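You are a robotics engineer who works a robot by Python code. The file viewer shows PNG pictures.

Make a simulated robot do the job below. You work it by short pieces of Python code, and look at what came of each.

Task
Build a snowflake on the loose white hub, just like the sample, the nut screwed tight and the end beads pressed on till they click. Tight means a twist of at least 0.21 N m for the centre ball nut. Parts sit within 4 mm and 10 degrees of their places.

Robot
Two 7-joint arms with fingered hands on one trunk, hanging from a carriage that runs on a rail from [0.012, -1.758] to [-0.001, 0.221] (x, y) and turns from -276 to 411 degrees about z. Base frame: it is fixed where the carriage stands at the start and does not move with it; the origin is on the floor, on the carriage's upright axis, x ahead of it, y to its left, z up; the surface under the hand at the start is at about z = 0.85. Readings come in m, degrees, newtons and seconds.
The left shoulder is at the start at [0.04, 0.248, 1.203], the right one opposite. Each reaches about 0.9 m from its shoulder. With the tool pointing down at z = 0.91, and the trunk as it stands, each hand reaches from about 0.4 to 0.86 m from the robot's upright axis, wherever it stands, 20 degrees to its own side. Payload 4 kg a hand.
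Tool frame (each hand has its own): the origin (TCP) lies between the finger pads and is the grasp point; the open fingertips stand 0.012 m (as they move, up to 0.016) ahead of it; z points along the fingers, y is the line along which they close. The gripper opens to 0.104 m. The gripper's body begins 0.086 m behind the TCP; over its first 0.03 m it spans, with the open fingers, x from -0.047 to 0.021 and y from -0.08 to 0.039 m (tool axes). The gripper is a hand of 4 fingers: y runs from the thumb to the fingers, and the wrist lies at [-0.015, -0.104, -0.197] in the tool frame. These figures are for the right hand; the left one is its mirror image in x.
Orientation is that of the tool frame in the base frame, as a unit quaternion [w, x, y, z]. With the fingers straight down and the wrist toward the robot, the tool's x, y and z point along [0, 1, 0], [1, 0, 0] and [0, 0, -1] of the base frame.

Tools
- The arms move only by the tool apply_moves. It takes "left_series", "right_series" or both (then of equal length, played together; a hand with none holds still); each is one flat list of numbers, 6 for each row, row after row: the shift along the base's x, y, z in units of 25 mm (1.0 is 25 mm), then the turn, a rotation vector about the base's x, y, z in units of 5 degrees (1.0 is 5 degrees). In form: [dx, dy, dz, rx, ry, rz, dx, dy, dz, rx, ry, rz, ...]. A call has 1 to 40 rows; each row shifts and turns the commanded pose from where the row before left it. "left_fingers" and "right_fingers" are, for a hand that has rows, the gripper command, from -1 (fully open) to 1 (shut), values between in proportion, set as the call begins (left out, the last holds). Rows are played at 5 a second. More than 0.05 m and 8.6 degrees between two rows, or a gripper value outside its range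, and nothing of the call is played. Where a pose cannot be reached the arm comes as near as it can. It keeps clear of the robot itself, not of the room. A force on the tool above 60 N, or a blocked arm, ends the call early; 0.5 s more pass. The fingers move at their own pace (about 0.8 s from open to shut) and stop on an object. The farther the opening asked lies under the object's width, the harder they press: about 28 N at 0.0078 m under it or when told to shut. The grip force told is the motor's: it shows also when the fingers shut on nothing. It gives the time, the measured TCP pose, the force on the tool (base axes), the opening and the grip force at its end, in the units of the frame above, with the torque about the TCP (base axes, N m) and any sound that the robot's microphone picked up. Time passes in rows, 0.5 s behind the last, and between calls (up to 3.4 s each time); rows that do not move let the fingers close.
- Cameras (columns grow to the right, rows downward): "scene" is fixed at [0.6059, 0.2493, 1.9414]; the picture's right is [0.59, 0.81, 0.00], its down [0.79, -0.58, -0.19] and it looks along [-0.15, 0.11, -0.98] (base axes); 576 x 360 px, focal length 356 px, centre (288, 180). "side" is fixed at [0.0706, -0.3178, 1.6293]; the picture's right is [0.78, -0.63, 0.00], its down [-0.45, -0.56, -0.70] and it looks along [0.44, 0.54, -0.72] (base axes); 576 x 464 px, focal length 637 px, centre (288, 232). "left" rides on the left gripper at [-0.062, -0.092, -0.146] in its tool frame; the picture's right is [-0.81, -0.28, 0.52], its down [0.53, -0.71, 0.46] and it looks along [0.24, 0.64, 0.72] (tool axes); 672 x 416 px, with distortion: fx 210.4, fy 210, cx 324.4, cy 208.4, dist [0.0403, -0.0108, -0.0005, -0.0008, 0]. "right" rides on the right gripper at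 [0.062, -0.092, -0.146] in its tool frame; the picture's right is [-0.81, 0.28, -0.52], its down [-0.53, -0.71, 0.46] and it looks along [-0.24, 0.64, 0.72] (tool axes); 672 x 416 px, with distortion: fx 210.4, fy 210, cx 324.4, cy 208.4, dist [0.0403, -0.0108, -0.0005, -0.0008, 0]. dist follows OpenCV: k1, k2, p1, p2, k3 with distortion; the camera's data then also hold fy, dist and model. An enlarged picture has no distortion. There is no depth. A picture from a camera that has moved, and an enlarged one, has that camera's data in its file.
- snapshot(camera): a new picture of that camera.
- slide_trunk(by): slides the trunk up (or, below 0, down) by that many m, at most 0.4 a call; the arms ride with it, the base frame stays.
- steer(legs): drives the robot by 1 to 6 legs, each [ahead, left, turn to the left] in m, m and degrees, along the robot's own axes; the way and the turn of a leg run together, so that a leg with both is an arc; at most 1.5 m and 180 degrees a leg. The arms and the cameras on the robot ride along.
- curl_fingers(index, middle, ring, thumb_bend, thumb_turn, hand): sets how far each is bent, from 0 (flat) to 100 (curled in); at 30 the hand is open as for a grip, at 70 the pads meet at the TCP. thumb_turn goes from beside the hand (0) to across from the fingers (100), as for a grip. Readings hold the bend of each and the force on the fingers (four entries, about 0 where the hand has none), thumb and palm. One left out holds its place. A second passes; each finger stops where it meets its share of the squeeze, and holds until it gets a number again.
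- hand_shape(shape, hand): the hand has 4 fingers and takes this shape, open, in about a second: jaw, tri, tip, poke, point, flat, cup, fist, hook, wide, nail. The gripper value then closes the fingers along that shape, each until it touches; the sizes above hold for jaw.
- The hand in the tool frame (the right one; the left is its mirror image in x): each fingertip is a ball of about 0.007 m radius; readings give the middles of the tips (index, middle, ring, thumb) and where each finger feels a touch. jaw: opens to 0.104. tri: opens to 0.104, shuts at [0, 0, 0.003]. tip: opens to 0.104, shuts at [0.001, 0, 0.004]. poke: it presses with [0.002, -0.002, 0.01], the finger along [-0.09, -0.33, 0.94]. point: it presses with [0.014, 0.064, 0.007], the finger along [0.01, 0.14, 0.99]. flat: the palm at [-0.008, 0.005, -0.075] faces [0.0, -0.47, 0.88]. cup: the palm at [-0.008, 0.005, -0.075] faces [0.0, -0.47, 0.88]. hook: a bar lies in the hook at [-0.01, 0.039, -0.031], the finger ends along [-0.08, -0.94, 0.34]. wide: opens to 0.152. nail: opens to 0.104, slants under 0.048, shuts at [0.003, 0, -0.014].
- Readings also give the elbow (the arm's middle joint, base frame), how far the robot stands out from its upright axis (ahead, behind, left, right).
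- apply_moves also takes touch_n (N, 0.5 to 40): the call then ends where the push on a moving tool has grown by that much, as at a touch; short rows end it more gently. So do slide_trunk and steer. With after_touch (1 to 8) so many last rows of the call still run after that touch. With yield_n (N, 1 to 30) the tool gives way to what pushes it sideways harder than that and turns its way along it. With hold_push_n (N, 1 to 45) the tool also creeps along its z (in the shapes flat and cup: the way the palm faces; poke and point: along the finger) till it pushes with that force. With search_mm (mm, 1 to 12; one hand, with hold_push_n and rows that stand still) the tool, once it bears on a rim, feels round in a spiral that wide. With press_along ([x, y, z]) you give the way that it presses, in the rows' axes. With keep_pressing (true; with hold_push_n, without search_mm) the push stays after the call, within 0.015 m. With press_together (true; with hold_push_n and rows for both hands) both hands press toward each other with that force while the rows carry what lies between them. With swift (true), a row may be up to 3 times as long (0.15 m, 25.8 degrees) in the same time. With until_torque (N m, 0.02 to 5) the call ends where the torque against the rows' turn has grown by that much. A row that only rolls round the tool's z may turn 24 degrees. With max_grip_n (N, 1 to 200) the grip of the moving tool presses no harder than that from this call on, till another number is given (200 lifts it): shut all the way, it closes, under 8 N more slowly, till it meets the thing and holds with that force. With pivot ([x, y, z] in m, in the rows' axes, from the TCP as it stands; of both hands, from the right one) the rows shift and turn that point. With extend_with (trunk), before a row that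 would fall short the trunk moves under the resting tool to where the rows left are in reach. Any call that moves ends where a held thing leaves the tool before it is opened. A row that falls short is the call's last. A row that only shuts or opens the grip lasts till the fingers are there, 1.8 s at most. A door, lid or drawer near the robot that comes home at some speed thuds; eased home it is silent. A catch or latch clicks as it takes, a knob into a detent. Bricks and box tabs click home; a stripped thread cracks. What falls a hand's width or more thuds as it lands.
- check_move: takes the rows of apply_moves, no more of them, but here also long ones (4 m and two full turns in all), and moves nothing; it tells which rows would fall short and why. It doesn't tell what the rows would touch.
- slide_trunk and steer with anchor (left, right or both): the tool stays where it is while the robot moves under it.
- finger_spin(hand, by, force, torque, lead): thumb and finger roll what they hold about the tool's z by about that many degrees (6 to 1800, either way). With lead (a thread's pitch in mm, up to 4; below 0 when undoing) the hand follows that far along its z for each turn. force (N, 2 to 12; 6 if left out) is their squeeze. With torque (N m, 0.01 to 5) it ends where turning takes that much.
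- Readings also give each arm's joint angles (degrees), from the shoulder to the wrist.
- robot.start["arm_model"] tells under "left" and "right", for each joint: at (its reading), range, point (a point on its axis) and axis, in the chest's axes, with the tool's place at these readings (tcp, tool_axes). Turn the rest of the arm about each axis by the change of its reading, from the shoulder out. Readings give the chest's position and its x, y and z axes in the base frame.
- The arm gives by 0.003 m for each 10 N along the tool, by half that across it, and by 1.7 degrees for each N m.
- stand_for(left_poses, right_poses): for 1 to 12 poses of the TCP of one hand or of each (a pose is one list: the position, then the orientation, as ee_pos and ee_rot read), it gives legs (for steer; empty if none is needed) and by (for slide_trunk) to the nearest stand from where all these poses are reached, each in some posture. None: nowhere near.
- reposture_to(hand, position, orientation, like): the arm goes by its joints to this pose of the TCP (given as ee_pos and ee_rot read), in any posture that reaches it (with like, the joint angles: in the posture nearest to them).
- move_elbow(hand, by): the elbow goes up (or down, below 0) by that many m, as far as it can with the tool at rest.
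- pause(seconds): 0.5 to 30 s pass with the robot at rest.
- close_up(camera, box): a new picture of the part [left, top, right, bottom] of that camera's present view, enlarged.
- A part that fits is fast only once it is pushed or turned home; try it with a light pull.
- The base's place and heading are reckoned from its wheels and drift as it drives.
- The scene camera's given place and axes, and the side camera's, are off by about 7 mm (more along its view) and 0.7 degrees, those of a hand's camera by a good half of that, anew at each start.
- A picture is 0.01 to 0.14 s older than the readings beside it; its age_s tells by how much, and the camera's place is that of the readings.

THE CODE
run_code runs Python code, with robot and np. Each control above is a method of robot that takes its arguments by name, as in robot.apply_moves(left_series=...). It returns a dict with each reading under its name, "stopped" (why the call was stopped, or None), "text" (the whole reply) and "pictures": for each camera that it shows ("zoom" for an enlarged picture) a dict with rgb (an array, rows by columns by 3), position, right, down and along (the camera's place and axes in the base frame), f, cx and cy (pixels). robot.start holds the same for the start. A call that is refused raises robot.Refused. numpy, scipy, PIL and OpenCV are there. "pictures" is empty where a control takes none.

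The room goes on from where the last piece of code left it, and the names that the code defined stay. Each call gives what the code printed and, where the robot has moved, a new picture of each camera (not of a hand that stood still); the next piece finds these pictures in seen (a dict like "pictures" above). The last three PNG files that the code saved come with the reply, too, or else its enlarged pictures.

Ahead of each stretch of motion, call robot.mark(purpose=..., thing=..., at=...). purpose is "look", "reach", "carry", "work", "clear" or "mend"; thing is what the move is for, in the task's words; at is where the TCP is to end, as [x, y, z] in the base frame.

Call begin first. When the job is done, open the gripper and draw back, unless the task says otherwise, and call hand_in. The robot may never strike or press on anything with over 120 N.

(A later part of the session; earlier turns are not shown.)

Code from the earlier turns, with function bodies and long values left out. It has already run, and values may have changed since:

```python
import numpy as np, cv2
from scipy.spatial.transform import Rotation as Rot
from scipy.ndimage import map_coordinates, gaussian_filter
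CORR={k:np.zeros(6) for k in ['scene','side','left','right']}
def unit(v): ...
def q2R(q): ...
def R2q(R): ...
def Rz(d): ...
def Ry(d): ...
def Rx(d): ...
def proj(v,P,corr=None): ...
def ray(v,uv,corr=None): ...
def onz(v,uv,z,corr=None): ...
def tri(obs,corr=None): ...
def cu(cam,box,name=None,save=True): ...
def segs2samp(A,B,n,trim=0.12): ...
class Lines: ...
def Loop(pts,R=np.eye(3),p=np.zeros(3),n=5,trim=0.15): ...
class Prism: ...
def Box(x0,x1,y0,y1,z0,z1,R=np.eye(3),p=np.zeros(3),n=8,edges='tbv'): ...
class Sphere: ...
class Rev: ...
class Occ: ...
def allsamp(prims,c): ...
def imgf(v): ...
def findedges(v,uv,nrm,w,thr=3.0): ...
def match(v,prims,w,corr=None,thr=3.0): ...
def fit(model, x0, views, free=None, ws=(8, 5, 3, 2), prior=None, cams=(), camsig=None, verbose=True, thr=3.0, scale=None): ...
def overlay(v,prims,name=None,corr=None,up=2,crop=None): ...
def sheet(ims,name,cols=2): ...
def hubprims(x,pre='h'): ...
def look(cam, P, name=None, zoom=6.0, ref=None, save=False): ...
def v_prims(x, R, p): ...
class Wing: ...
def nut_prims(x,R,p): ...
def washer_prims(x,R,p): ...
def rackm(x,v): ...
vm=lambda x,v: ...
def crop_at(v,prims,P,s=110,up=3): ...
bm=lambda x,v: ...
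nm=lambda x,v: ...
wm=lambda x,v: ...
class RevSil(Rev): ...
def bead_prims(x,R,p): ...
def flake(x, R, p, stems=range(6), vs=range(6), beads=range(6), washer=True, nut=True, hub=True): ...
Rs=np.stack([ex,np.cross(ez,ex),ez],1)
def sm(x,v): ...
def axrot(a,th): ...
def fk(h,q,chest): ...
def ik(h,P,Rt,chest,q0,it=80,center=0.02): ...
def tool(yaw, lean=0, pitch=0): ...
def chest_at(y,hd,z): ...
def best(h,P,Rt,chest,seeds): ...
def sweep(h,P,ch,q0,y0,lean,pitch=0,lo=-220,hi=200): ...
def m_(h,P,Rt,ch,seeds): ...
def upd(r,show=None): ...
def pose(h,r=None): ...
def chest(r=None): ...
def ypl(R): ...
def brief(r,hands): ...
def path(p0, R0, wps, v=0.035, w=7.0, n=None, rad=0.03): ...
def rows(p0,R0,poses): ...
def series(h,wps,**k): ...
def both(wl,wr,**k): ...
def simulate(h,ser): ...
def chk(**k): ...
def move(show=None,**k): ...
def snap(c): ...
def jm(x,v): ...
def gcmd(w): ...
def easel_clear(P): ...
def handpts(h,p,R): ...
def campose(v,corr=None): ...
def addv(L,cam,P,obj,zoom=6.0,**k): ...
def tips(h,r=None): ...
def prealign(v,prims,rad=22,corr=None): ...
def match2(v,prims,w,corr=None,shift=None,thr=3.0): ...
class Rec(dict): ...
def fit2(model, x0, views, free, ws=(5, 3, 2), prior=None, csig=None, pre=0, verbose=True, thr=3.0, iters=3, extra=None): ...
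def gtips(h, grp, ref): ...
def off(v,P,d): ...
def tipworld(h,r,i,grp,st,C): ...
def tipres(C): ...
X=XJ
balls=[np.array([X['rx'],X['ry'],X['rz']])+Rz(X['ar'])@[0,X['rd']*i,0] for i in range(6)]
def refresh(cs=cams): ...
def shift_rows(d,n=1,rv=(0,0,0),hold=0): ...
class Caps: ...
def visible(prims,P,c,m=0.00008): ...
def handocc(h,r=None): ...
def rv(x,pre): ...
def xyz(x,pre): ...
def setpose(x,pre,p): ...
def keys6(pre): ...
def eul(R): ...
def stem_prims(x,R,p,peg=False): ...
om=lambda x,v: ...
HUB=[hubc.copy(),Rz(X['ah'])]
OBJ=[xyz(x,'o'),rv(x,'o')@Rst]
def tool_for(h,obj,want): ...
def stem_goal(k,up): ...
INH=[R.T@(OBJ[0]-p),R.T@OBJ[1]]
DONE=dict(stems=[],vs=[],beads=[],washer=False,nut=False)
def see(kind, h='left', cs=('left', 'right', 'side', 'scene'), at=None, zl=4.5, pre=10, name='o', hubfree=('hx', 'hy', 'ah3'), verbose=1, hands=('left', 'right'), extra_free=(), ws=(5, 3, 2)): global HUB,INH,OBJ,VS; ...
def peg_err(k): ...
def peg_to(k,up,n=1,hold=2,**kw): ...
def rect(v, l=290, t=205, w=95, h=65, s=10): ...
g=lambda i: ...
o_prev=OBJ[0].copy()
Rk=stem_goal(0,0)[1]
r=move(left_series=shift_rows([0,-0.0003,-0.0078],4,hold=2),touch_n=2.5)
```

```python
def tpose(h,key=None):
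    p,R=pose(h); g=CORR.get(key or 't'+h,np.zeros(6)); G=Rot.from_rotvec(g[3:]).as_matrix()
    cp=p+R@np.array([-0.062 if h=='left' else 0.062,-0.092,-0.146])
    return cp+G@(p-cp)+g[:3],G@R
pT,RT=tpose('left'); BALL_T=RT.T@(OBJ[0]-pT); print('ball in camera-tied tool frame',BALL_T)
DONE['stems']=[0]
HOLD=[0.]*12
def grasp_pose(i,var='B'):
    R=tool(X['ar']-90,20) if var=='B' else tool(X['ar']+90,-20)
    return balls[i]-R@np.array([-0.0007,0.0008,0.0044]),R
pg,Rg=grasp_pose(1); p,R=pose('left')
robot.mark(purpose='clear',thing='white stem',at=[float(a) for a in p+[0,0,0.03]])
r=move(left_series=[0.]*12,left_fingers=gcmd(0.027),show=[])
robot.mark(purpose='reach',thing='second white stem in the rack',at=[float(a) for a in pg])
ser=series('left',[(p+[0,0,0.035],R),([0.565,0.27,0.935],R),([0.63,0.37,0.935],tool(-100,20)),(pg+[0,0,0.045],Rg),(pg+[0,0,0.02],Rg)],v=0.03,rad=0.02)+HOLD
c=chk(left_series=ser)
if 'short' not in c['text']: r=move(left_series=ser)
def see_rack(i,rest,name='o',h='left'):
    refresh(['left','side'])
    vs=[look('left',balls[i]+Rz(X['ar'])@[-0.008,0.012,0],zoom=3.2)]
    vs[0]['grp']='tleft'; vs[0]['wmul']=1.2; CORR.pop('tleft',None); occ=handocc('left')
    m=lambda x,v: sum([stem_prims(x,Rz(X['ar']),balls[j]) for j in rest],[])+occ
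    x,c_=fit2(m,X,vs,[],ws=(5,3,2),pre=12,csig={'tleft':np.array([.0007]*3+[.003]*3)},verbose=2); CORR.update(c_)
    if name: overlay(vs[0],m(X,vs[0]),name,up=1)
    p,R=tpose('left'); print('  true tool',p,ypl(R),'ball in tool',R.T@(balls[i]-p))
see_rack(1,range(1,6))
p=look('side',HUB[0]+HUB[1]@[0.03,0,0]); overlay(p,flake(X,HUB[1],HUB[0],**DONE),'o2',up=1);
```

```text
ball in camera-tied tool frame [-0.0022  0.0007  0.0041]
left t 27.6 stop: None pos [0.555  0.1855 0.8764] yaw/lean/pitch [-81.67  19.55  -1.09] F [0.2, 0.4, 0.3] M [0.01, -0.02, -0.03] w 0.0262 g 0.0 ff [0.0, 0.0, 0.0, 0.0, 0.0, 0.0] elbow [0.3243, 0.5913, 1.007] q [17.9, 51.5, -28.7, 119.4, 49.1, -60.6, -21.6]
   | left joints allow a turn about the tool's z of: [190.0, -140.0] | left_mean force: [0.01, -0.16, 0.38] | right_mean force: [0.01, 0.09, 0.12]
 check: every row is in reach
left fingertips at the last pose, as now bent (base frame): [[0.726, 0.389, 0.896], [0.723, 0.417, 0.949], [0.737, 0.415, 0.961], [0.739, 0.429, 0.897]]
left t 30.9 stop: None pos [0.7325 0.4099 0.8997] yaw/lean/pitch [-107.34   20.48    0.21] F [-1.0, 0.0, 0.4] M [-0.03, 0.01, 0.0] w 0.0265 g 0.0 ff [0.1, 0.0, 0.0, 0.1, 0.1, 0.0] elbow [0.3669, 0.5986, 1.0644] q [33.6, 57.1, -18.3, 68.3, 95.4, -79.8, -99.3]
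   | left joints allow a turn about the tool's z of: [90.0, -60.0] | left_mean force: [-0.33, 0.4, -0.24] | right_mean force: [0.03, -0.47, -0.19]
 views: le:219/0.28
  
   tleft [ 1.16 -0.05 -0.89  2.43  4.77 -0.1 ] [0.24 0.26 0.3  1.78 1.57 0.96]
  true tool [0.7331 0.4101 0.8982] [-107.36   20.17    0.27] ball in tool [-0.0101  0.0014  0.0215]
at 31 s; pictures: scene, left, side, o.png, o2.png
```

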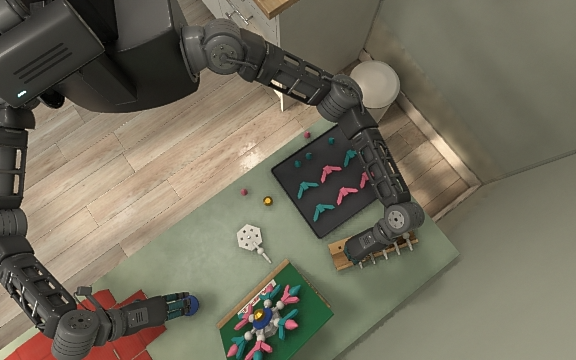

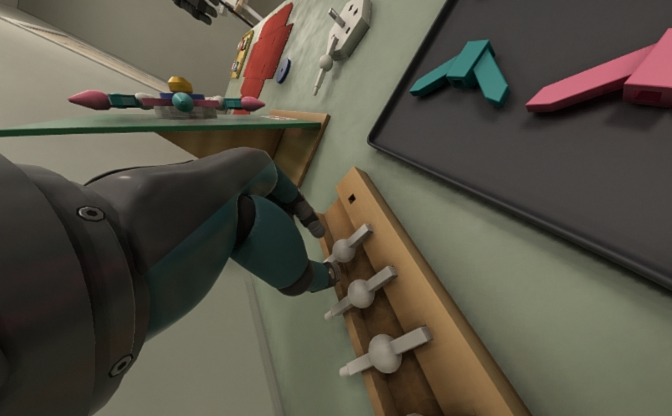

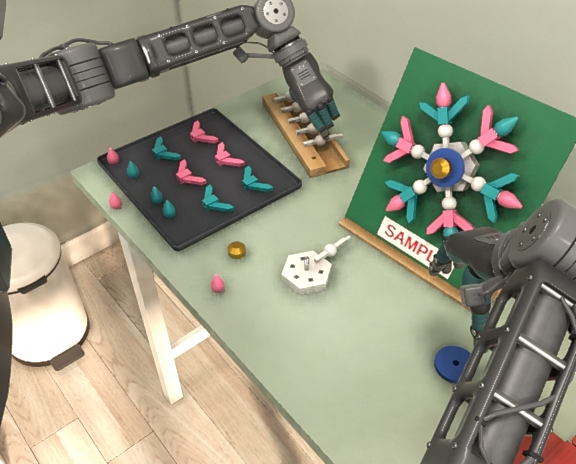

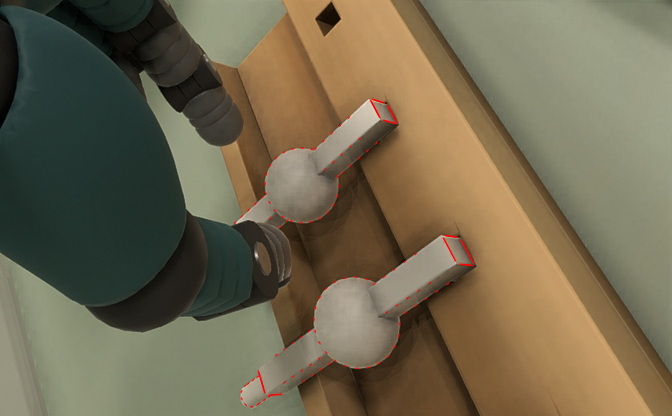

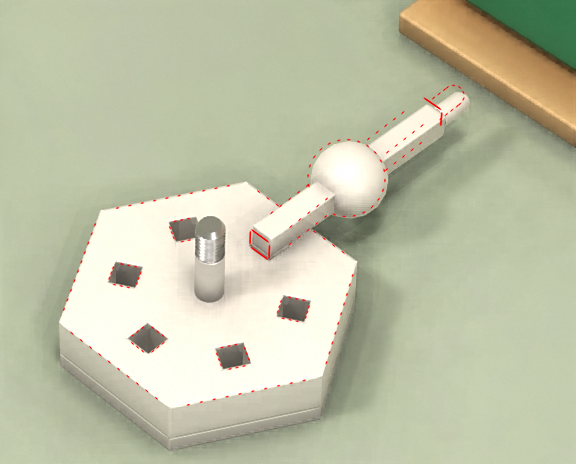

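```python
BALL_T=np.array([-0.002,0.0007,0.0041])
def pick_stem(i,label):
    global INH
    p,R=tpose('left'); d=balls[i]-(p+R@BALL_T)
    robot.mark(purpose='reach',thing=label,at=[float(a) for a in p+d])
    lat=d*[1,1,0]
    ser=shift_rows(lat+[0,0,d[2]*0.25])+shift_rows([0,0,d[2]*0.75],3)+[0.]*6
    r=move(left_series=ser,touch_n=4)
    if r['stopped']: return False
    r=move(left_series=[0.]*6,left_fingers=1,max_grip_n=12)
    INH=[BALL_T.copy(),R.T@Rz(X['ar'])]
    return r['left_width']>0.012 and r['left_finger forces'][0]>6
def see_held(kind,cs=('left',),zl=5,name='o',lt=(-0.015,0,-0.004),h='left',pri_p=0.0006):
    # pose of the held part in the hand camera's frame
    global INH,OBJ
    refresh(cs); CORR.pop('t'+h,None); p,R=pose(h); o0=[p+R@INH[0],R@INH[1]]
    vs=[look(c,o0[0]+o0[1]@lt,zoom=zl) for c in cs]; occ=handocc(h)
    f={'stem':lambda x,R,p:stem_prims(x,R,p,True),'v':v_prims,'bead':bead_prims,'washer':washer_prims,'nut':nut_prims}[kind]
    for v in vs: v['wmul']=1.4
    x=dict(X); setpose(x,'o',o0[0]); m=lambda x,v:f(x,rv(x,'o')@o0[1],xyz(x,'o'))+occ
    pri={'ao%d'%i:(0,4.0) for i in (1,2,3)}; pri.update({'o'+a:(o0[0][j],pri_p) for j,a in enumerate('xyz')})
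    x,_=fit2(m,x,vs,keys6('o'),ws=(9,6,4,2.5,2),pre=8,prior=pri)
    OBJ=[xyz(x,'o'),rv(x,'o')@o0[1]]; INH=[R.T@(OBJ[0]-p),R.T@OBJ[1]]
    print('  held: in tool',INH[0],'ypr',eul(OBJ[1]))
    if name: sheet([overlay(v,m(x,v),up=1) for v in vs],name)
if pick_stem(1,'second white stem in the rack'):
    robot.mark(purpose='carry',thing='second white stem',at=[float(a) for a in stem_goal(1,0)[0]])
    r=move(left_series=shift_rows([0,0,0.006])+shift_rows([0,0,0.024],2))
    see_held('stem')
```

```text
left t 32.2 stop: None pos [0.7309 0.4107 0.8785] yaw/lean/pitch [-107.22   20.48    0.19] F [-0.5, -0.1, 0.7] M [0.01, 0.01, 0.0] w 0.0265 g 0.2 ff [0.0, 0.1, 0.1, 0.0, 0.0, 0.0] elbow [0.3616, 0.5964, 1.0596] q [31.8, 56.3, -18.2, 67.8, 95.2, -78.1, -100.6]
   | left joints allow a turn about the tool's z of: [90.0, -60.0]
left t 33.1 stop: None pos [0.7311 0.4108 0.879 ] yaw/lean/pitch [-107.24   20.46    0.31] F [1.0, 0.3, -0.3] M [-0.01, 0.0, 0.0] w 0.0173 g 12.4 ff [6.8, 0.0, 0.1, 0.0, 7.0, 0.0] elbow [0.3616, 0.5964, 1.0596] q [31.8, 56.3, -18.2, 67.9, 95.2, -78.2, -100.5]
   | left joints allow a turn about the tool's z of: [90.0, -60.0] | left_mean force: [-0.3, 0.06, 0.29] | left_touch: [[-0.0005, 0.009, 0.0052], -, -, [-0.0014, -0.011, 0.0039]] | right_mean force: [0.3, -0.12, -0.02]
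left t 34.2 stop: None pos [0.73   0.4107 0.9095] yaw/lean/pitch [-107.24   20.46    0.31] F [1.2, -1.0, -0.3] M [-0.01, 0.03, 0.01] w 0.0165 g 11.6 ff [9.9, 0.0, 0.1, 0.0, 10.2, 0.0] elbow [0.3614, 0.5984, 1.0683] q [33.3, 57.7, -17.5, 69.8, 95.5, -80.3, -98.0]
   | left joints allow a turn about the tool's z of: [90.0, -60.0] | left_touch: [[-0.0008, 0.0091, 0.0048], -, -, [-0.001, -0.0108, 0.0046]]
 views: le:102/0.28
  ox=731.56(0.13), oy=410.98(0.29), oz=903.43(0.30), ao1=-0.51(0.37), ao2=-0.01(0.20), ao3=0.25(0.23)
  held: in tool [-0.0008 -0.0007  0.0062] ypr [-16.97  -0.45  -0.44]
at 34 s; pictures: scene, left, side, o.png
```

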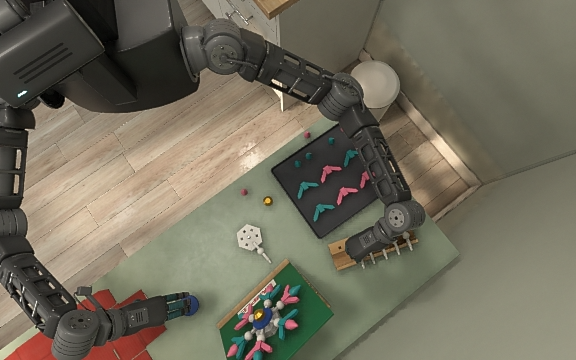

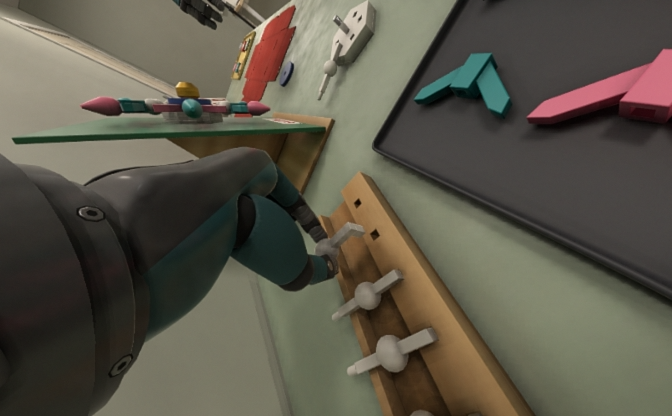

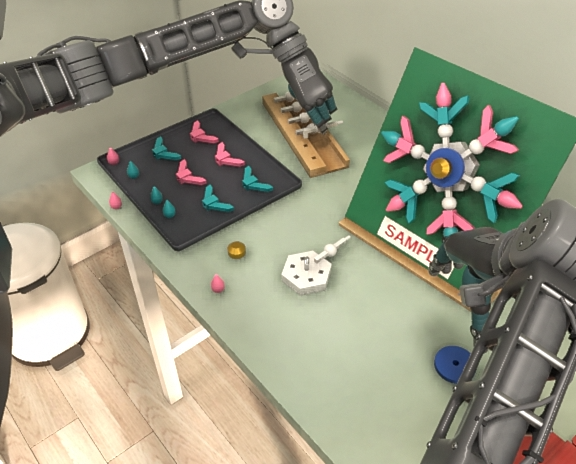

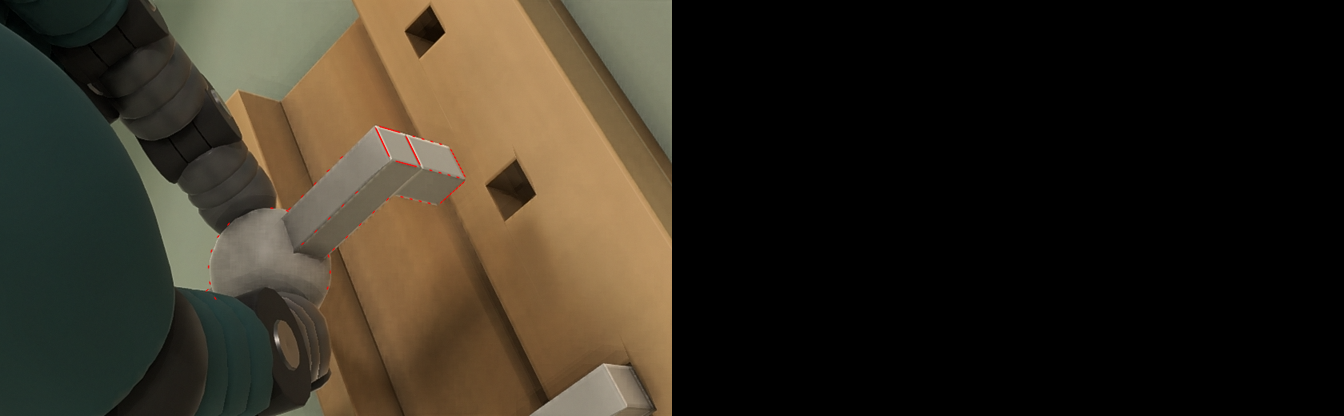

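```python
def easel_clear(P):
    R=Rs; c=np.array([X['cx'],X['cy'],X['cz']]); n=R[:,2]; u=unit(np.array([0,0,1.])-n*n[2]); s=np.cross(n,u)
    L=np.c_[(P-c)@s,(P-c)@u,(P-c)@n]
    board=np.linalg.norm(np.maximum(np.abs(L-[0,-0.02,-0.03])-[0.142,0.165,0.008],0),axis=1)
    rad=np.hypot(L[:,0],L[:,1])
    fl=np.hypot(np.maximum(rad-0.124,0),np.maximum(np.abs(L[:,2])-0.014,0)); nt=np.hypot(np.maximum(rad-0.03,0),np.maximum(np.abs(L[:,2])-0.037,0))
    return np.minimum(board,np.minimum(fl,nt))
def body(h,p,R,w=0.03):
    m=1 if h=='left' else -1; a=w/2+0.007
    L=np.array([[0,a,0.003,0.008],[0,-a,0.003,0.009],[0,0.03+a*0.45,-0.028,0.01],[0.031,0.03,-0.03,0.012],[0.031,0.004,-0.035,0.01],[0.031,0.026,-0.075,0.013],[-0.004,0.026,-0.07,0.013],[0.003,-0.031-a/2,-0.04,0.012],[0.014,-0.03,-0.10,0.036],
                [0.015,-0.07,-0.15,0.04],[0.015,-0.104,-0.197,0.055],[-0.064,-0.096,-0.152,0.022]])
    return p+(L[:,:3]*[m,1,1])@R.T,L[:,3]
def clearance(h,ser,extra=None,w=0.03):
    p,R=pose(h); out=[]; low=[]
    for a in np.array(ser).reshape(-1,6):
        p=p+a[:3]*0.025; R=Rot.from_rotvec(np.radians(a[3:]*5)).as_matrix()@R
        P,rad=body(h,p,R,w)
        if extra is not None: P=np.vstack([P,p+np.array(extra)@R.T]); rad=np.r_[rad,np.full(len(extra),0.004)]
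        out.append(float((easel_clear(P)-rad).min())); low.append(float((P[2:12,2]-rad[2:12]).min()-X['zt']))
    print(' easel clearance min %.3f (row %d of %d); hand body above table %.3f'%(min(out),int(np.argmin(out)),len(out),min(low))); return min(out)
def stem_pts(): return [INH[0]+INH[1]@[a,0,0] for a in (-0.034,0.046)]
def stem_occ(k):
    Rk=HUB[1]@Rz(60*k); return [Caps(HUB[0]+Rk@[0.022,0,0.0035],HUB[0]+Rk@[0.098,0,0.001],0.0056),Caps(HUB[0]+Rk@[0.0534,0,0.0025],HUB[0]+Rk@[0.0535,0,0.0025],0.0118)]
_flake=flake
def flake(x,R,p,stems=range(6),vs=range(6),beads=range(6),washer=True,nut=True,hub=True):
    if nut: return _flake(x,R,p,stems,vs,beads,washer,nut,hub)
    pr=_flake(x,R,p,[],[],[],washer,nut,hub)
    for k in stems: pr+=stem_occ(k)
    return pr
INH[0]=np.array([-0.0016,-0.0019,0.0043])
def carry_stem(k,vias,up=0.0175):
    p,R=pose('left'); obj=[p+R@INH[0],R@INH[1]]
    pt,Rt=tool_for('left',obj,stem_goal(k,up))
    robot.mark(purpose='carry',thing='white stem',at=[float(a) for a in pt-[0,0,up]])
    wp=[(v_[0],Rt if v_[1] is None else v_[1]) for v_ in vias]+[(pt+[0,0,0.04],Rt),(pt,Rt)]
    ser=series('left',wp,v=0.03,rad=0.022)+HOLD
    simulate('left',ser); cl=clearance('left',ser,stem_pts()); c=chk(left_series=ser)
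    return ser,('short' not in c['text'] and cl>0.015)
ser,ok=carry_stem(5,[([0.62,0.37,0.94],tool(-115,20)),([0.545,0.27,0.94],tool(-130,20))])
if ok:
    r=move(left_series=ser)
    x=see('stem',cs=('left','right','side'),at=HUB[0]+HUB[1]@Rz(300)@[0.028,0,0.008]); peg_err(5)
```

```text
sim left n 18 maxerr 0.0000 minmargin 28 elbow [0.3813 0.5173 1.0134] min elbow z 1.013 q [ 37.  41. -36.  98.  89. -84. -90.]
 easel clearance min 0.063 (row 15 of 18); hand body above table 0.059
 check: every row is in reach
left fingertips at the last pose, as now bent (base frame): [[0.521, 0.126, 0.891], [0.527, 0.145, 0.953], [0.536, 0.135, 0.965], [0.545, 0.143, 0.893]]
left t 37.9 stop: None pos [0.5309 0.1368 0.8963] yaw/lean/pitch [-144.6    19.87    0.67] F [0.0, 0.4, -0.1] M [-0.05, 0.01, -0.01] w 0.0163 g 12.5 ff [9.6, 0.0, 0.0, 0.1, 10.0, 0.1] elbow [0.3786, 0.5147, 1.0109] q [36.4, 40.7, -34.9, 98.2, 88.7, -85.0, -90.0]
   | left joints allow a turn about the tool's z of: [120.0, -180.0] | left_mean force: [0.12, -0.09, -0.58] | left_touch: [[-0.001, 0.0091, 0.0049], -, -, [-0.0014, -0.0108, 0.0035]] | right_mean force: [0.0, 0.04, -0.25]
 views: le:159/0.3 ri:125/0.32 si:151/0.5
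  ox=532.29(0.25), oy=134.50(0.25), oz=890.18(0.10), ao1=0.49(0.29), ao2=-0.54(0.32), ao3=0.58(0.15), hx=502.59(0.24), hy=179.59(0.25), ah3=-0.12(0.11)
  hub [0.5026 0.1796 0.8692] [5.65 0.   0.  ] in tool [0.0004 0.0003 0.0067]
  peg foot off (mm; out, side, up from seated): [ 0.49 -2.38 17.58] ypr [0.73 0.22 0.63]
at 38 s; pictures: scene, left, side, o.png
```

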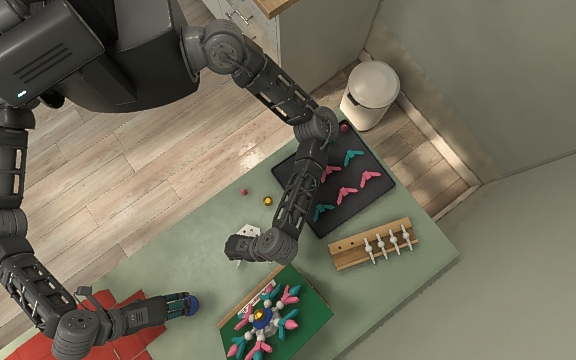

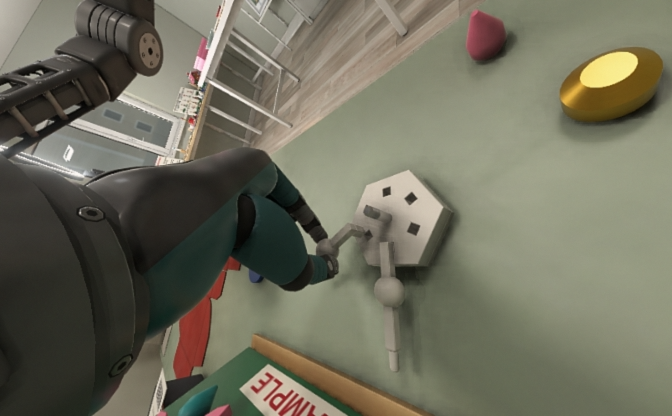

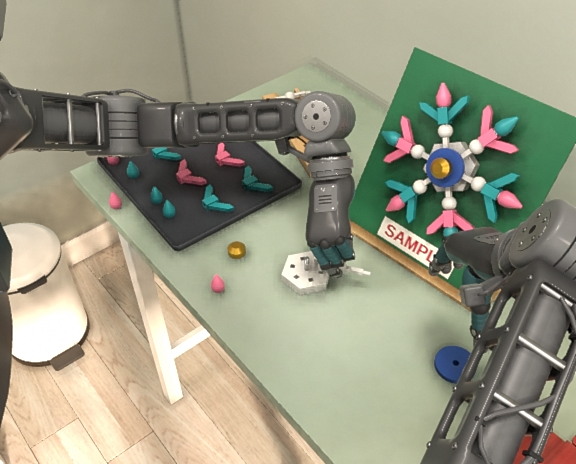

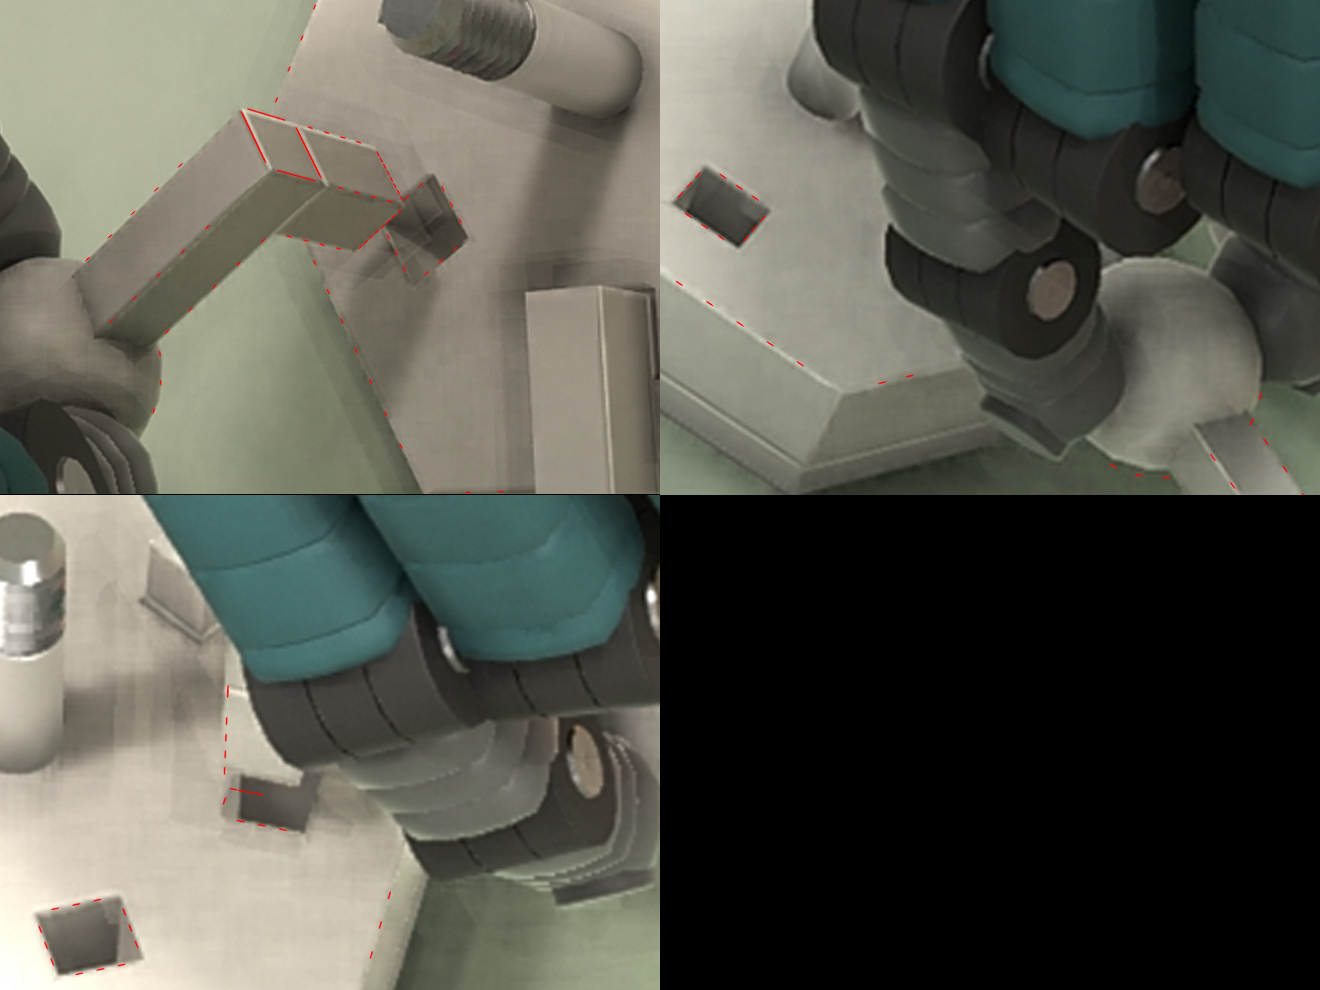

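```python
def escore(v,prims,corr=None):
    idx,n,uv=match(v,prims,0,corr)
    if len(idx)==0: return 0.,0
    if '_g' not in v: v['_g']=np.gradient(imgf(v),axis=(1,2))
    gy,gx=v['_g']; c=[uv[:,1]-0.5,uv[:,0]-0.5]
    g=np.linalg.norm([map_coordinates(gx[i],c,order=1)*n[:,0]+map_coordinates(gy[i],c,order=1)*n[:,1] for i in range(3)],axis=0)
    return float(np.sqrt(np.minimum(g,25)).sum()),len(idx)
PRIM={'stem':lambda x,R,p:stem_prims(x,R,p,True),'v':lambda x,R,p:v_prims(x,R,p),'bead':lambda x,R,p:bead_prims(x,R,p),'washer':lambda x,R,p:washer_prims(x,R,p),'nut':lambda x,R,p:nut_prims(x,R,p)}
KEYP={'stem':np.array([-0.0305,0,-0.0145]),'v':np.array([-0.012,0,0]),'bead':np.zeros(3),'washer':np.zeros(3),'nut':np.zeros(3)}
def see(kind,h='left',cs=('left','right','side','scene'),at=None,zl=4.5,pre=10,name='o',hubfree=('hx','hy','ah3'),verbose=1,fresh=True,dsig=0.0015,base=None,xbase=None,bpri=None):
    global OBJ,HUB,INH,VS,XL
    p,R=pose(h)
    if fresh:
        refresh(cs); VS=[look(c,at,zoom=zl if c==h else 6) for c in cs]
    occ=handocc('left')+handocc('right')
    for v in VS:
        v['grp']='t'+v['cam']; CORR.pop(v['grp'],None)
        if v['cam']==h: v['wmul']=1.4
    own=[v for v in VS if v['cam']==h]; oth=[v for v in VS if v['cam']!=h]
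    f=PRIM[kind]; x=dict(X); x.update(xbase or {}); setpose(x,'h',HUB[0]); H0=HUB[1]; x['odep']=0.
    mh=(lambda x,v: flake(x,rv(x,'h')@H0,xyz(x,'h'),**DONE)) if base is None else (lambda x,v: base(x,rv(x,'h')@H0,xyz(x,'h')))
    cs_={v['grp']:(np.array([.0008]*3+[.003]*3) if v['cam'] in('left','right') else np.array([.00015]*3+[.0001]*3)) for v in VS}
    oc=lambda L:[Occ(o) for o in L]; bpri=bpri or {}
    x,c_=fit2(lambda x,v:mh(x,v)+oc(f(x,R@INH[1],p+R@INH[0]))+occ,x,VS,list(hubfree),ws=(5,3,2),pre=pre,csig=cs_,prior=bpri,verbose=0); CORR.update(c_)
    p,R=tpose(h); o0=[p+R@INH[0],R@INH[1]]; setpose(x,'o',o0[0])
    rayd=unit(o0[0]+o0[1]@KEYP[kind]-campose(own[0])[0])
    mo=lambda x,v: f(x,rv(x,'o')@o0[1],xyz(x,'o')+(x['odep']*rayd if v['cam']==h else 0))
    m1=lambda x,v:oc(mh(x,v))+mo(x,v)+occ
    pri={'ao%d'%i:(0,2.5) for i in (1,2,3)}; pri['odep']=(0,0.003); pri.update({'o'+a:(o0[0][j],dsig) for j,a in enumerate('xyz')}); pri.update(bpri)
    x,_=fit2(m1,x,own,keys6('o')+['odep'],ws=(5,3,2),pre=6,prior=pri,verbose=0)
    def at_t(t):
        y=dict(x); y['odep']-=t
        for j,a in enumerate('xyz'): y['o'+a]+=t*rayd[j]
        return y
    ts=np.arange(-0.004,0.00401,0.0002); sc=[]
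    for t in ts:
        E=[escore(v,m1(at_t(t),v)) for v in oth]; sc.append(sum(e[0] for e in E)/max(1,sum(e[1] for e in E)))
    sc=np.array(sc); tb=ts[np.argmax(sc*np.exp(-0.02*(ts/dsig)**2))]; x=at_t(tb)
    m=lambda x,v:mh(x,v)+mo(x,v)+occ
    x,c_=fit2(m,x,VS,keys6('o')+['odep']+list(hubfree),ws=(2,1.5),csig=cs_,prior=pri,verbose=verbose); CORR.update(c_)
    OBJ=[xyz(x,'o'),rv(x,'o')@o0[1]]; HUB=[xyz(x,'h'),rv(x,'h')@H0]; p,R=tpose(h); INH=[R.T@(OBJ[0]-p),R.T@OBJ[1]]; XL=x
    print('  depth search %.1f mm (score %.2f vs mean %.2f); hub'%(tb*1000,sc.max(),sc.mean()),HUB[0],eul(HUB[1]),'in tool',INH[0])
    if name: sheet([crop_at(v,m(x,v),at,s=(165 if v['cam']==h else 135),up=(2 if v['cam']==h else 2)) for v in VS],name)
    return x
INH[0]=np.array([-0.0016,-0.0019,0.0043])
x=see('stem',at=HUB[0]+HUB[1]@Rz(300)@[0.04,0,0.008],fresh=False); peg_err(5)
```

```text
views: le:158/0.2 ri:124/0.3 si:148/0.41
  ox=532.24(0.22), oy=134.47(0.22), oz=890.20(0.11), ao1=0.36(0.30), ao2=-0.47(0.32), ao3=-0.09(0.16), odep=1.79(0.58), hx=502.72(0.20), hy=179.66(0.21), ah3=0.11(0.11)
  depth search 1.8 mm (score 3.29 vs mean 1.86); hub [0.5027 0.1797 0.8692] [5.76 0.   0.  ] in tool [-0.0011  0.0006  0.0063]
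  peg foot off (mm; out, side, up from seated): [ 0.47 -2.45 17.59] ypr [0.58 0.2  1.23]
at 38 s; pictures: o.png
```

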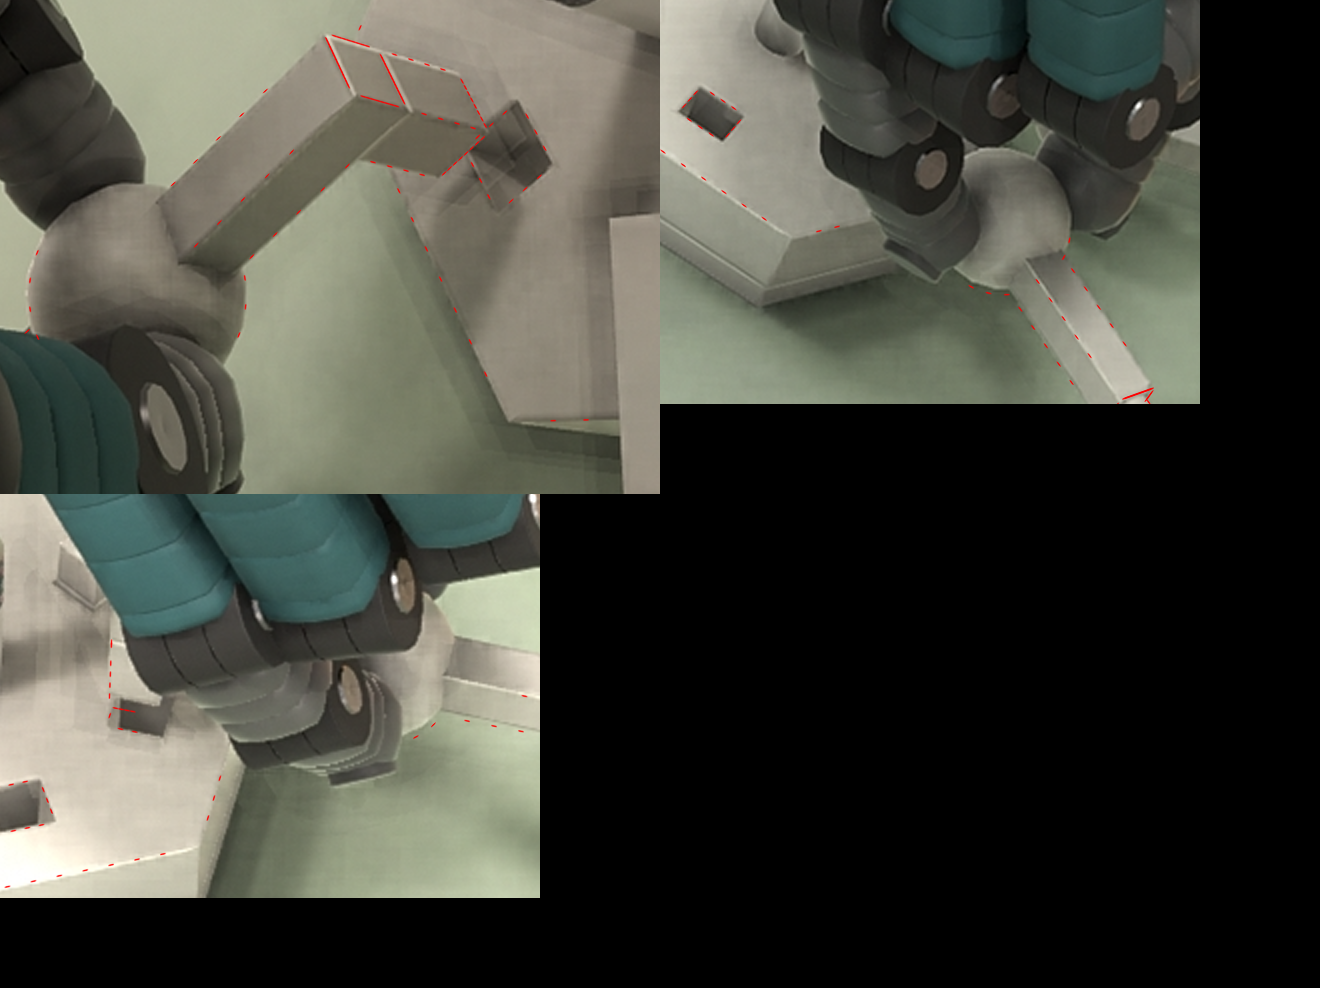

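```python
pr=stem_prims(X,OBJ[1],OBJ[0],True)
sheet([crop_at(v,pr,OBJ[0]+OBJ[1]@[0.006,0,0],s=170,up=3) for v in VS[1:]],'o',1)
```

```text
at 38 s; pictures: o.png
```

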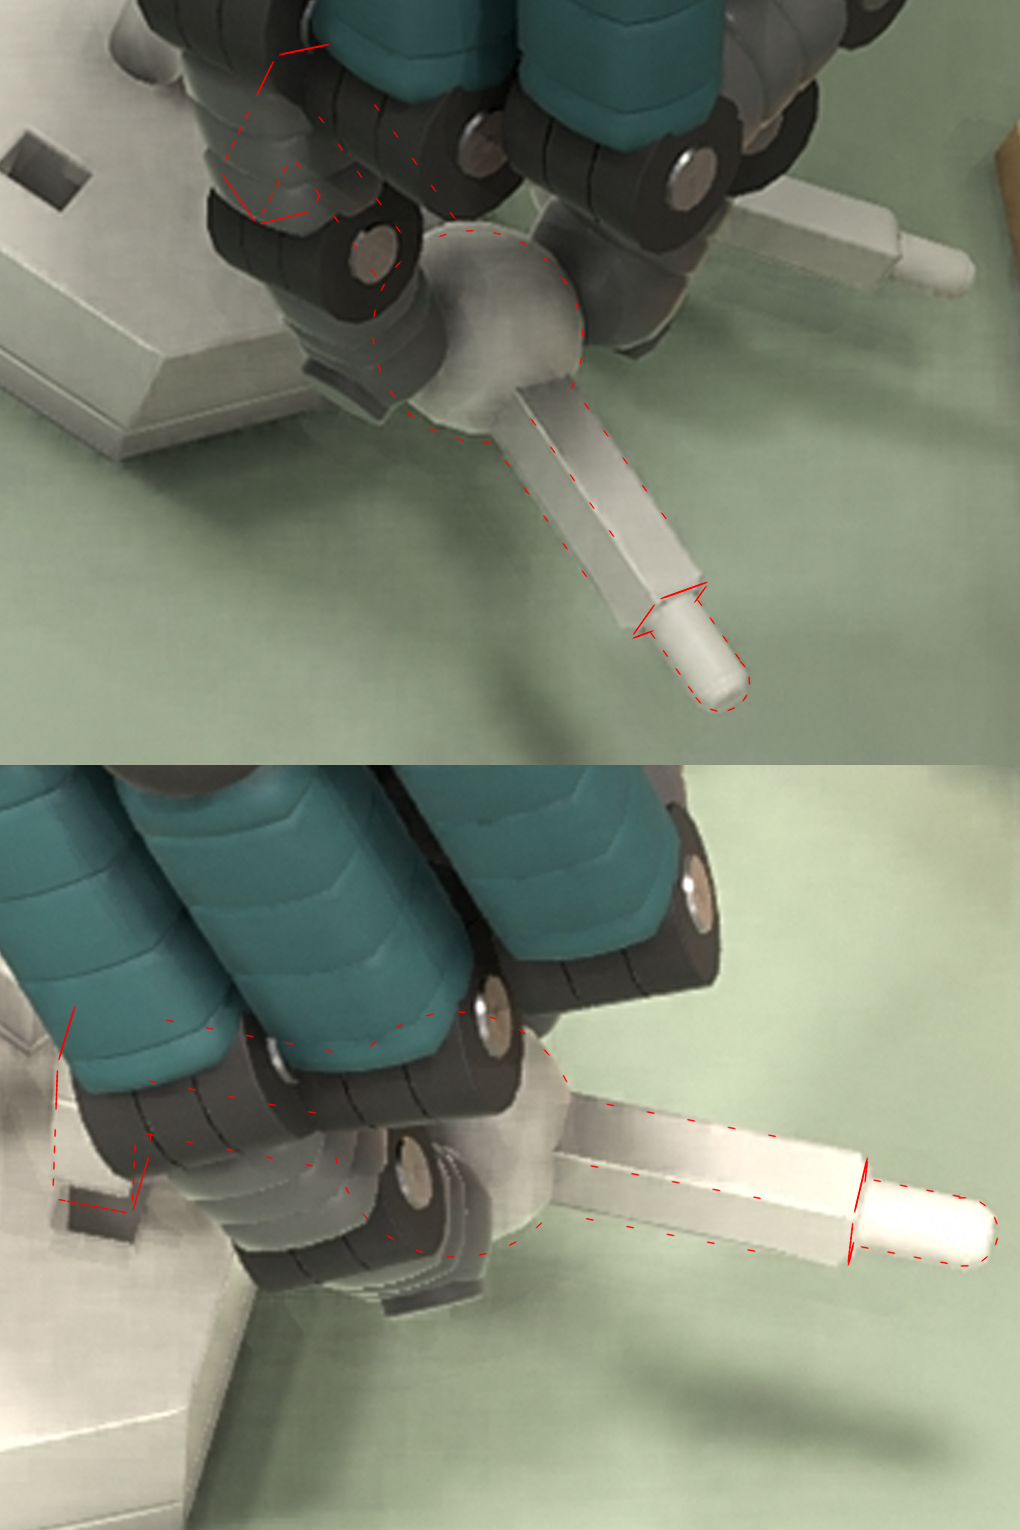

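```python
def see(kind,h='left',cs=('left','right','side','scene'),at=None,zl=4.5,pre=10,name='o',hubfree=('hx','hy','ah3'),verbose=1,fresh=True,dsig=0.0015,base=None,xbase=None,bpri=None,tilts=(-2.4,-1.6,-0.8,0,0.8,1.6,2.4),crop=170):
    global OBJ,HUB,INH,VS,XL
    p,R=pose(h)
    if fresh:
        refresh(cs); VS=[look(c,at,zoom=zl if c==h else 6) for c in cs]
    occ=handocc('left')+handocc('right')
    for v in VS:
        v['grp']='t'+v['cam']; CORR.pop(v['grp'],None)
        if v['cam']==h: v['wmul']=1.4
    own=[v for v in VS if v['cam']==h]; oth=[v for v in VS if v['cam']!=h]
    f=PRIM[kind]; x=dict(X); x.update(xbase or {}); setpose(x,'h',HUB[0]); H0=HUB[1]; x['odep']=0.
    mh=(lambda x,v: flake(x,rv(x,'h')@H0,xyz(x,'h'),**DONE)) if base is None else (lambda x,v: base(x,rv(x,'h')@H0,xyz(x,'h')))
    cs_={v['grp']:(np.array([.0008]*3+[.003]*3) if v['cam'] in('left','right') else np.array([.00015]*3+[.0001]*3)) for v in VS}
    oc=lambda L:[Occ(o) for o in L]; bpri=bpri or {}
    x,c_=fit2(lambda x,v:mh(x,v)+oc(f(x,R@INH[1],p+R@INH[0]))+occ,x,VS,list(hubfree),ws=(5,3,2),pre=pre,csig=cs_,prior=bpri,verbose=0); CORR.update(c_)
    p,R=tpose(h); o0=[p+R@INH[0],R@INH[1]]; setpose(x,'o',o0[0])
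    rayd=unit(o0[0]+o0[1]@KEYP[kind]-campose(own[0])[0])
    mo=lambda x,v: f(x,rv(x,'o')@o0[1],xyz(x,'o')+(x['odep']*rayd if v['cam']==h else 0))
    m1=lambda x,v:oc(mh(x,v))+mo(x,v)+occ
    pri={'ao%d'%i:(0,2.5) for i in (1,2,3)}; pri['odep']=(0,0.003); pri.update({'o'+a:(o0[0][j],dsig) for j,a in enumerate('xyz')}); pri.update(bpri)
    x,_=fit2(m1,x,own,keys6('o')+['odep'],ws=(5,3,2),pre=6,prior=pri,verbose=0)
    # search depth and tilt on the other views, with the sample points held fixed
    long_=o0[1]@([1,0,0] if kind in('stem','v') else [0,0,1]); tax=unit(np.cross(rayd,long_)); c0=xyz(x,'o'); D=[]
    for v in oth:
        pr=m1(x,v); idx,n,uv=match(v,pr,0); P=allsamp(pr,campose(v)[0])[0][idx]
        if '_g' not in v: v['_g']=np.gradient(imgf(v),axis=(1,2))
        D.append((v,P,n))
    bestv=(-1,0,0); allsc=[]
    for a in tilts:
        G=Rot.from_rotvec(tax*np.radians(a)).as_matrix()
        for t in np.arange(-0.004,0.00401,0.0002):
            tot=0;cnt=0
            for v,P,n in D:
                if len(P)==0: continue
                uv=proj(v,(P-c0)@G.T+c0+t*rayd); gy,gx=v['_g']; c=[uv[:,1]-0.5,uv[:,0]-0.5]
                g=np.linalg.norm([map_coordinates(gx[i],c,order=1)*n[:,0]+map_coordinates(gy[i],c,order=1)*n[:,1] for i in range(3)],axis=0)
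                tot+=np.sqrt(np.minimum(g,25)).sum(); cnt+=len(g)
            s=tot/max(cnt,1); allsc.append(s); s*=np.exp(-0.02*(t/dsig)**2-0.005*a*a)
            if s>bestv[0]: bestv=(s,t,a)
    _,tb,ab=bestv; x['odep']-=tb
    for j,a in enumerate('xyz'): x['o'+a]+=tb*rayd[j]; x['ao%d'%(j+1)]+=ab*tax[j]
    m=lambda x,v:mh(x,v)+mo(x,v)+occ
    x,c_=fit2(m,x,VS,keys6('o')+['odep']+list(hubfree),ws=(3,2,1.5),csig=cs_,prior=pri,verbose=verbose); CORR.update(c_)
    OBJ=[xyz(x,'o'),rv(x,'o')@o0[1]]; HUB=[xyz(x,'h'),rv(x,'h')@H0]; p,R=tpose(h); INH=[R.T@(OBJ[0]-p),R.T@OBJ[1]]; XL=x
    print('  search %.1f mm %.1f deg (score %.2f vs mean %.2f); hub'%(tb*1000,ab,max(allsc),np.mean(allsc)),HUB[0],eul(HUB[1]),'in tool',INH[0])
    if name: sheet([crop_at(v,m(x,v),at,s=crop,up=2) for v in VS],name)
    return x
INH[0]=np.array([-0.0016,-0.0008,0.0048])
x=see('stem',at=HUB[0]+HUB[1]@Rz(300)@[0.055,0,0.012],fresh=False); peg_err(5)
```

```text
views: le:158/0.21 ri:120/0.26 si:147/0.41
  ox=532.19(0.22), oy=134.51(0.22), oz=890.30(0.11), ao1=0.07(0.27), ao2=0.04(0.31), ao3=-0.10(0.15), odep=1.92(0.55), hx=502.69(0.20), hy=179.63(0.21), ah3=-0.02(0.11)
  search 0.6 mm -0.8 deg (score 3.34 vs mean 1.83); hub [0.5027 0.1796 0.8692] [5.74 0.   0.  ] in tool [-0.0012  0.0006  0.0062]
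  peg foot off (mm; out, side, up from seated): [ 0.38 -2.33 17.74] ypr [0.46 0.29 1.23]
at 38 s; pictures: o.png
```

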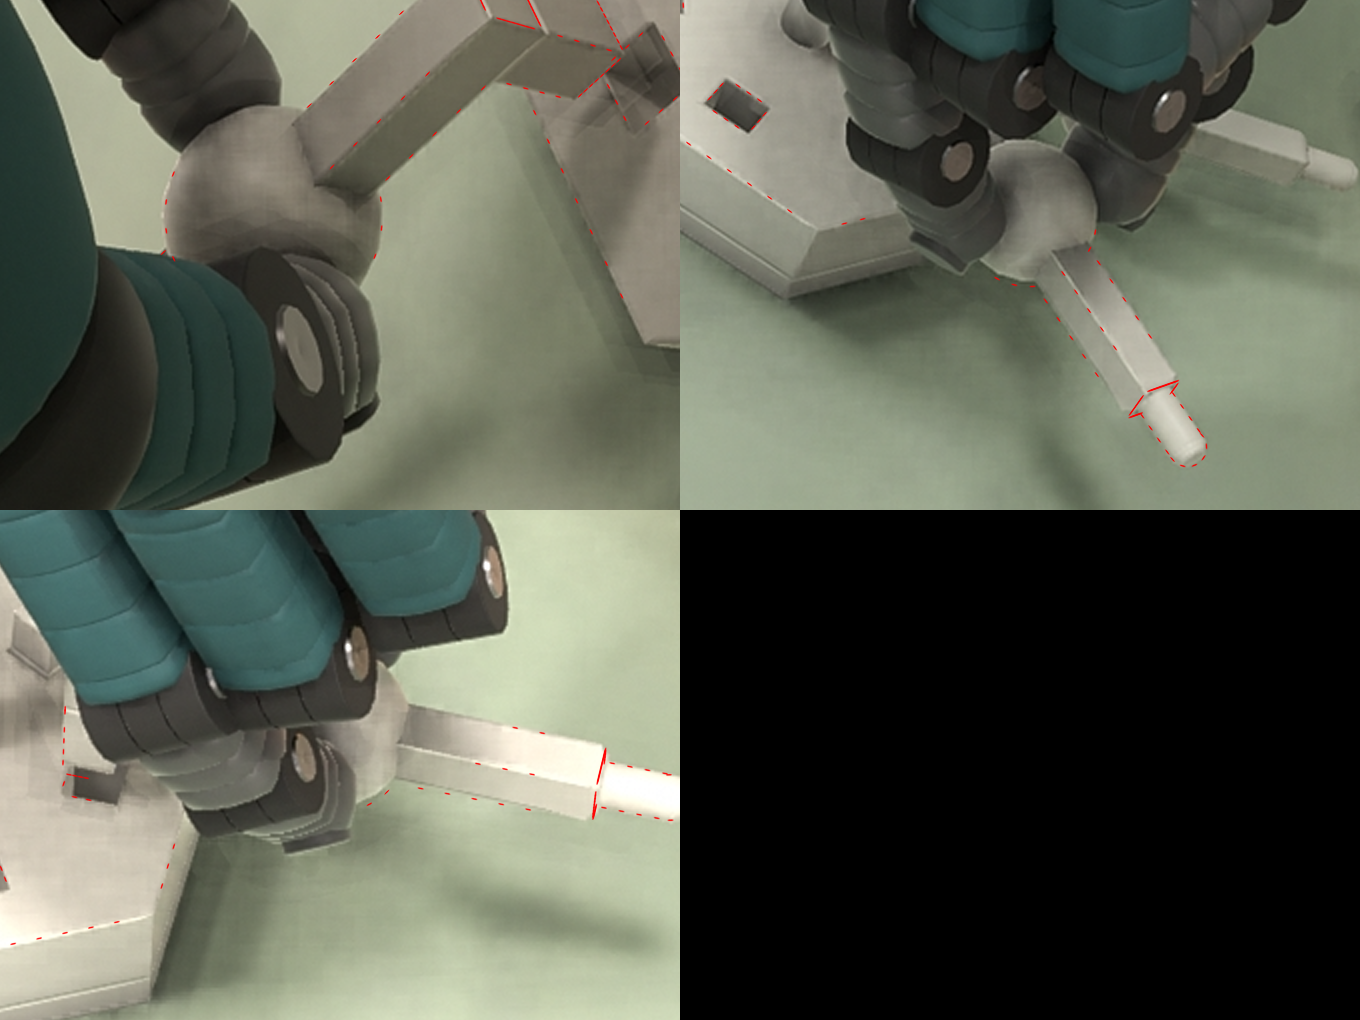

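```python
occ=[Caps(c.a,c.b,c.r*0.88) for c in handocc('left')]
x=dict(X); setpose(x,'o',OBJ[0]); R0=OBJ[1]
mo_=lambda x,v: stem_prims(x,rv(x,'o')@R0,xyz(x,'o'),True)+occ
x['oz']+=0.0006
y,_=fit2(mo_,x,VS[1:],keys6('o'),ws=(5,4,3,2,1.5),prior={'ao1':(0,2),'ao2':(0,2),'ao3':(0,2)})
print(eul(stem_goal(5,0)[1].T@rv(y,'o')@R0))
y2,_=fit2(mo_,y,VS,keys6('o')+['sin','pc','pl','sw','st','sb','pw','pv','sout','send'],ws=(4,3,2,1.5))
print(eul(stem_goal(5,0)[1].T@rv(y2,'o')@R0))
sheet([crop_at(v,mo_(y,v),OBJ[0]+OBJ[1]@[(-0.018 if v['cam']=='left' else 0.006),0,0],s=170,up=3) for v in VS],'o',2)
```

```text
views: ri:59/0.45 si:66/0.27
  ox=531.68(0.21), oy=134.12(0.22), oz=891.71(0.34), ao1=2.95(0.55), ao2=-1.03(0.68), ao3=0.61(0.34)
[1.12 2.05 3.81]
 views: le:46/0.28 ri:60/0.29 si:71/0.39
  ox=531.69(0.13), oy=134.40(0.19), oz=891.94(0.10), ao1=3.76(0.35), ao2=-2.66(0.50), ao3=-0.17(0.16), sin=33.99(0.23), pc=-30.35(0.25), pl=12.32(0.24), sw=5.74(0.14), st=7.69(0.19), sb=10.50(0.14), pw=7.00(0.18), pv=6.66(0.19), sout=35.01(0.22), send=46.65(0.27)
[0.37 1.76 5.6 ]
at 38 s; pictures: none, as the robot has not moved
```

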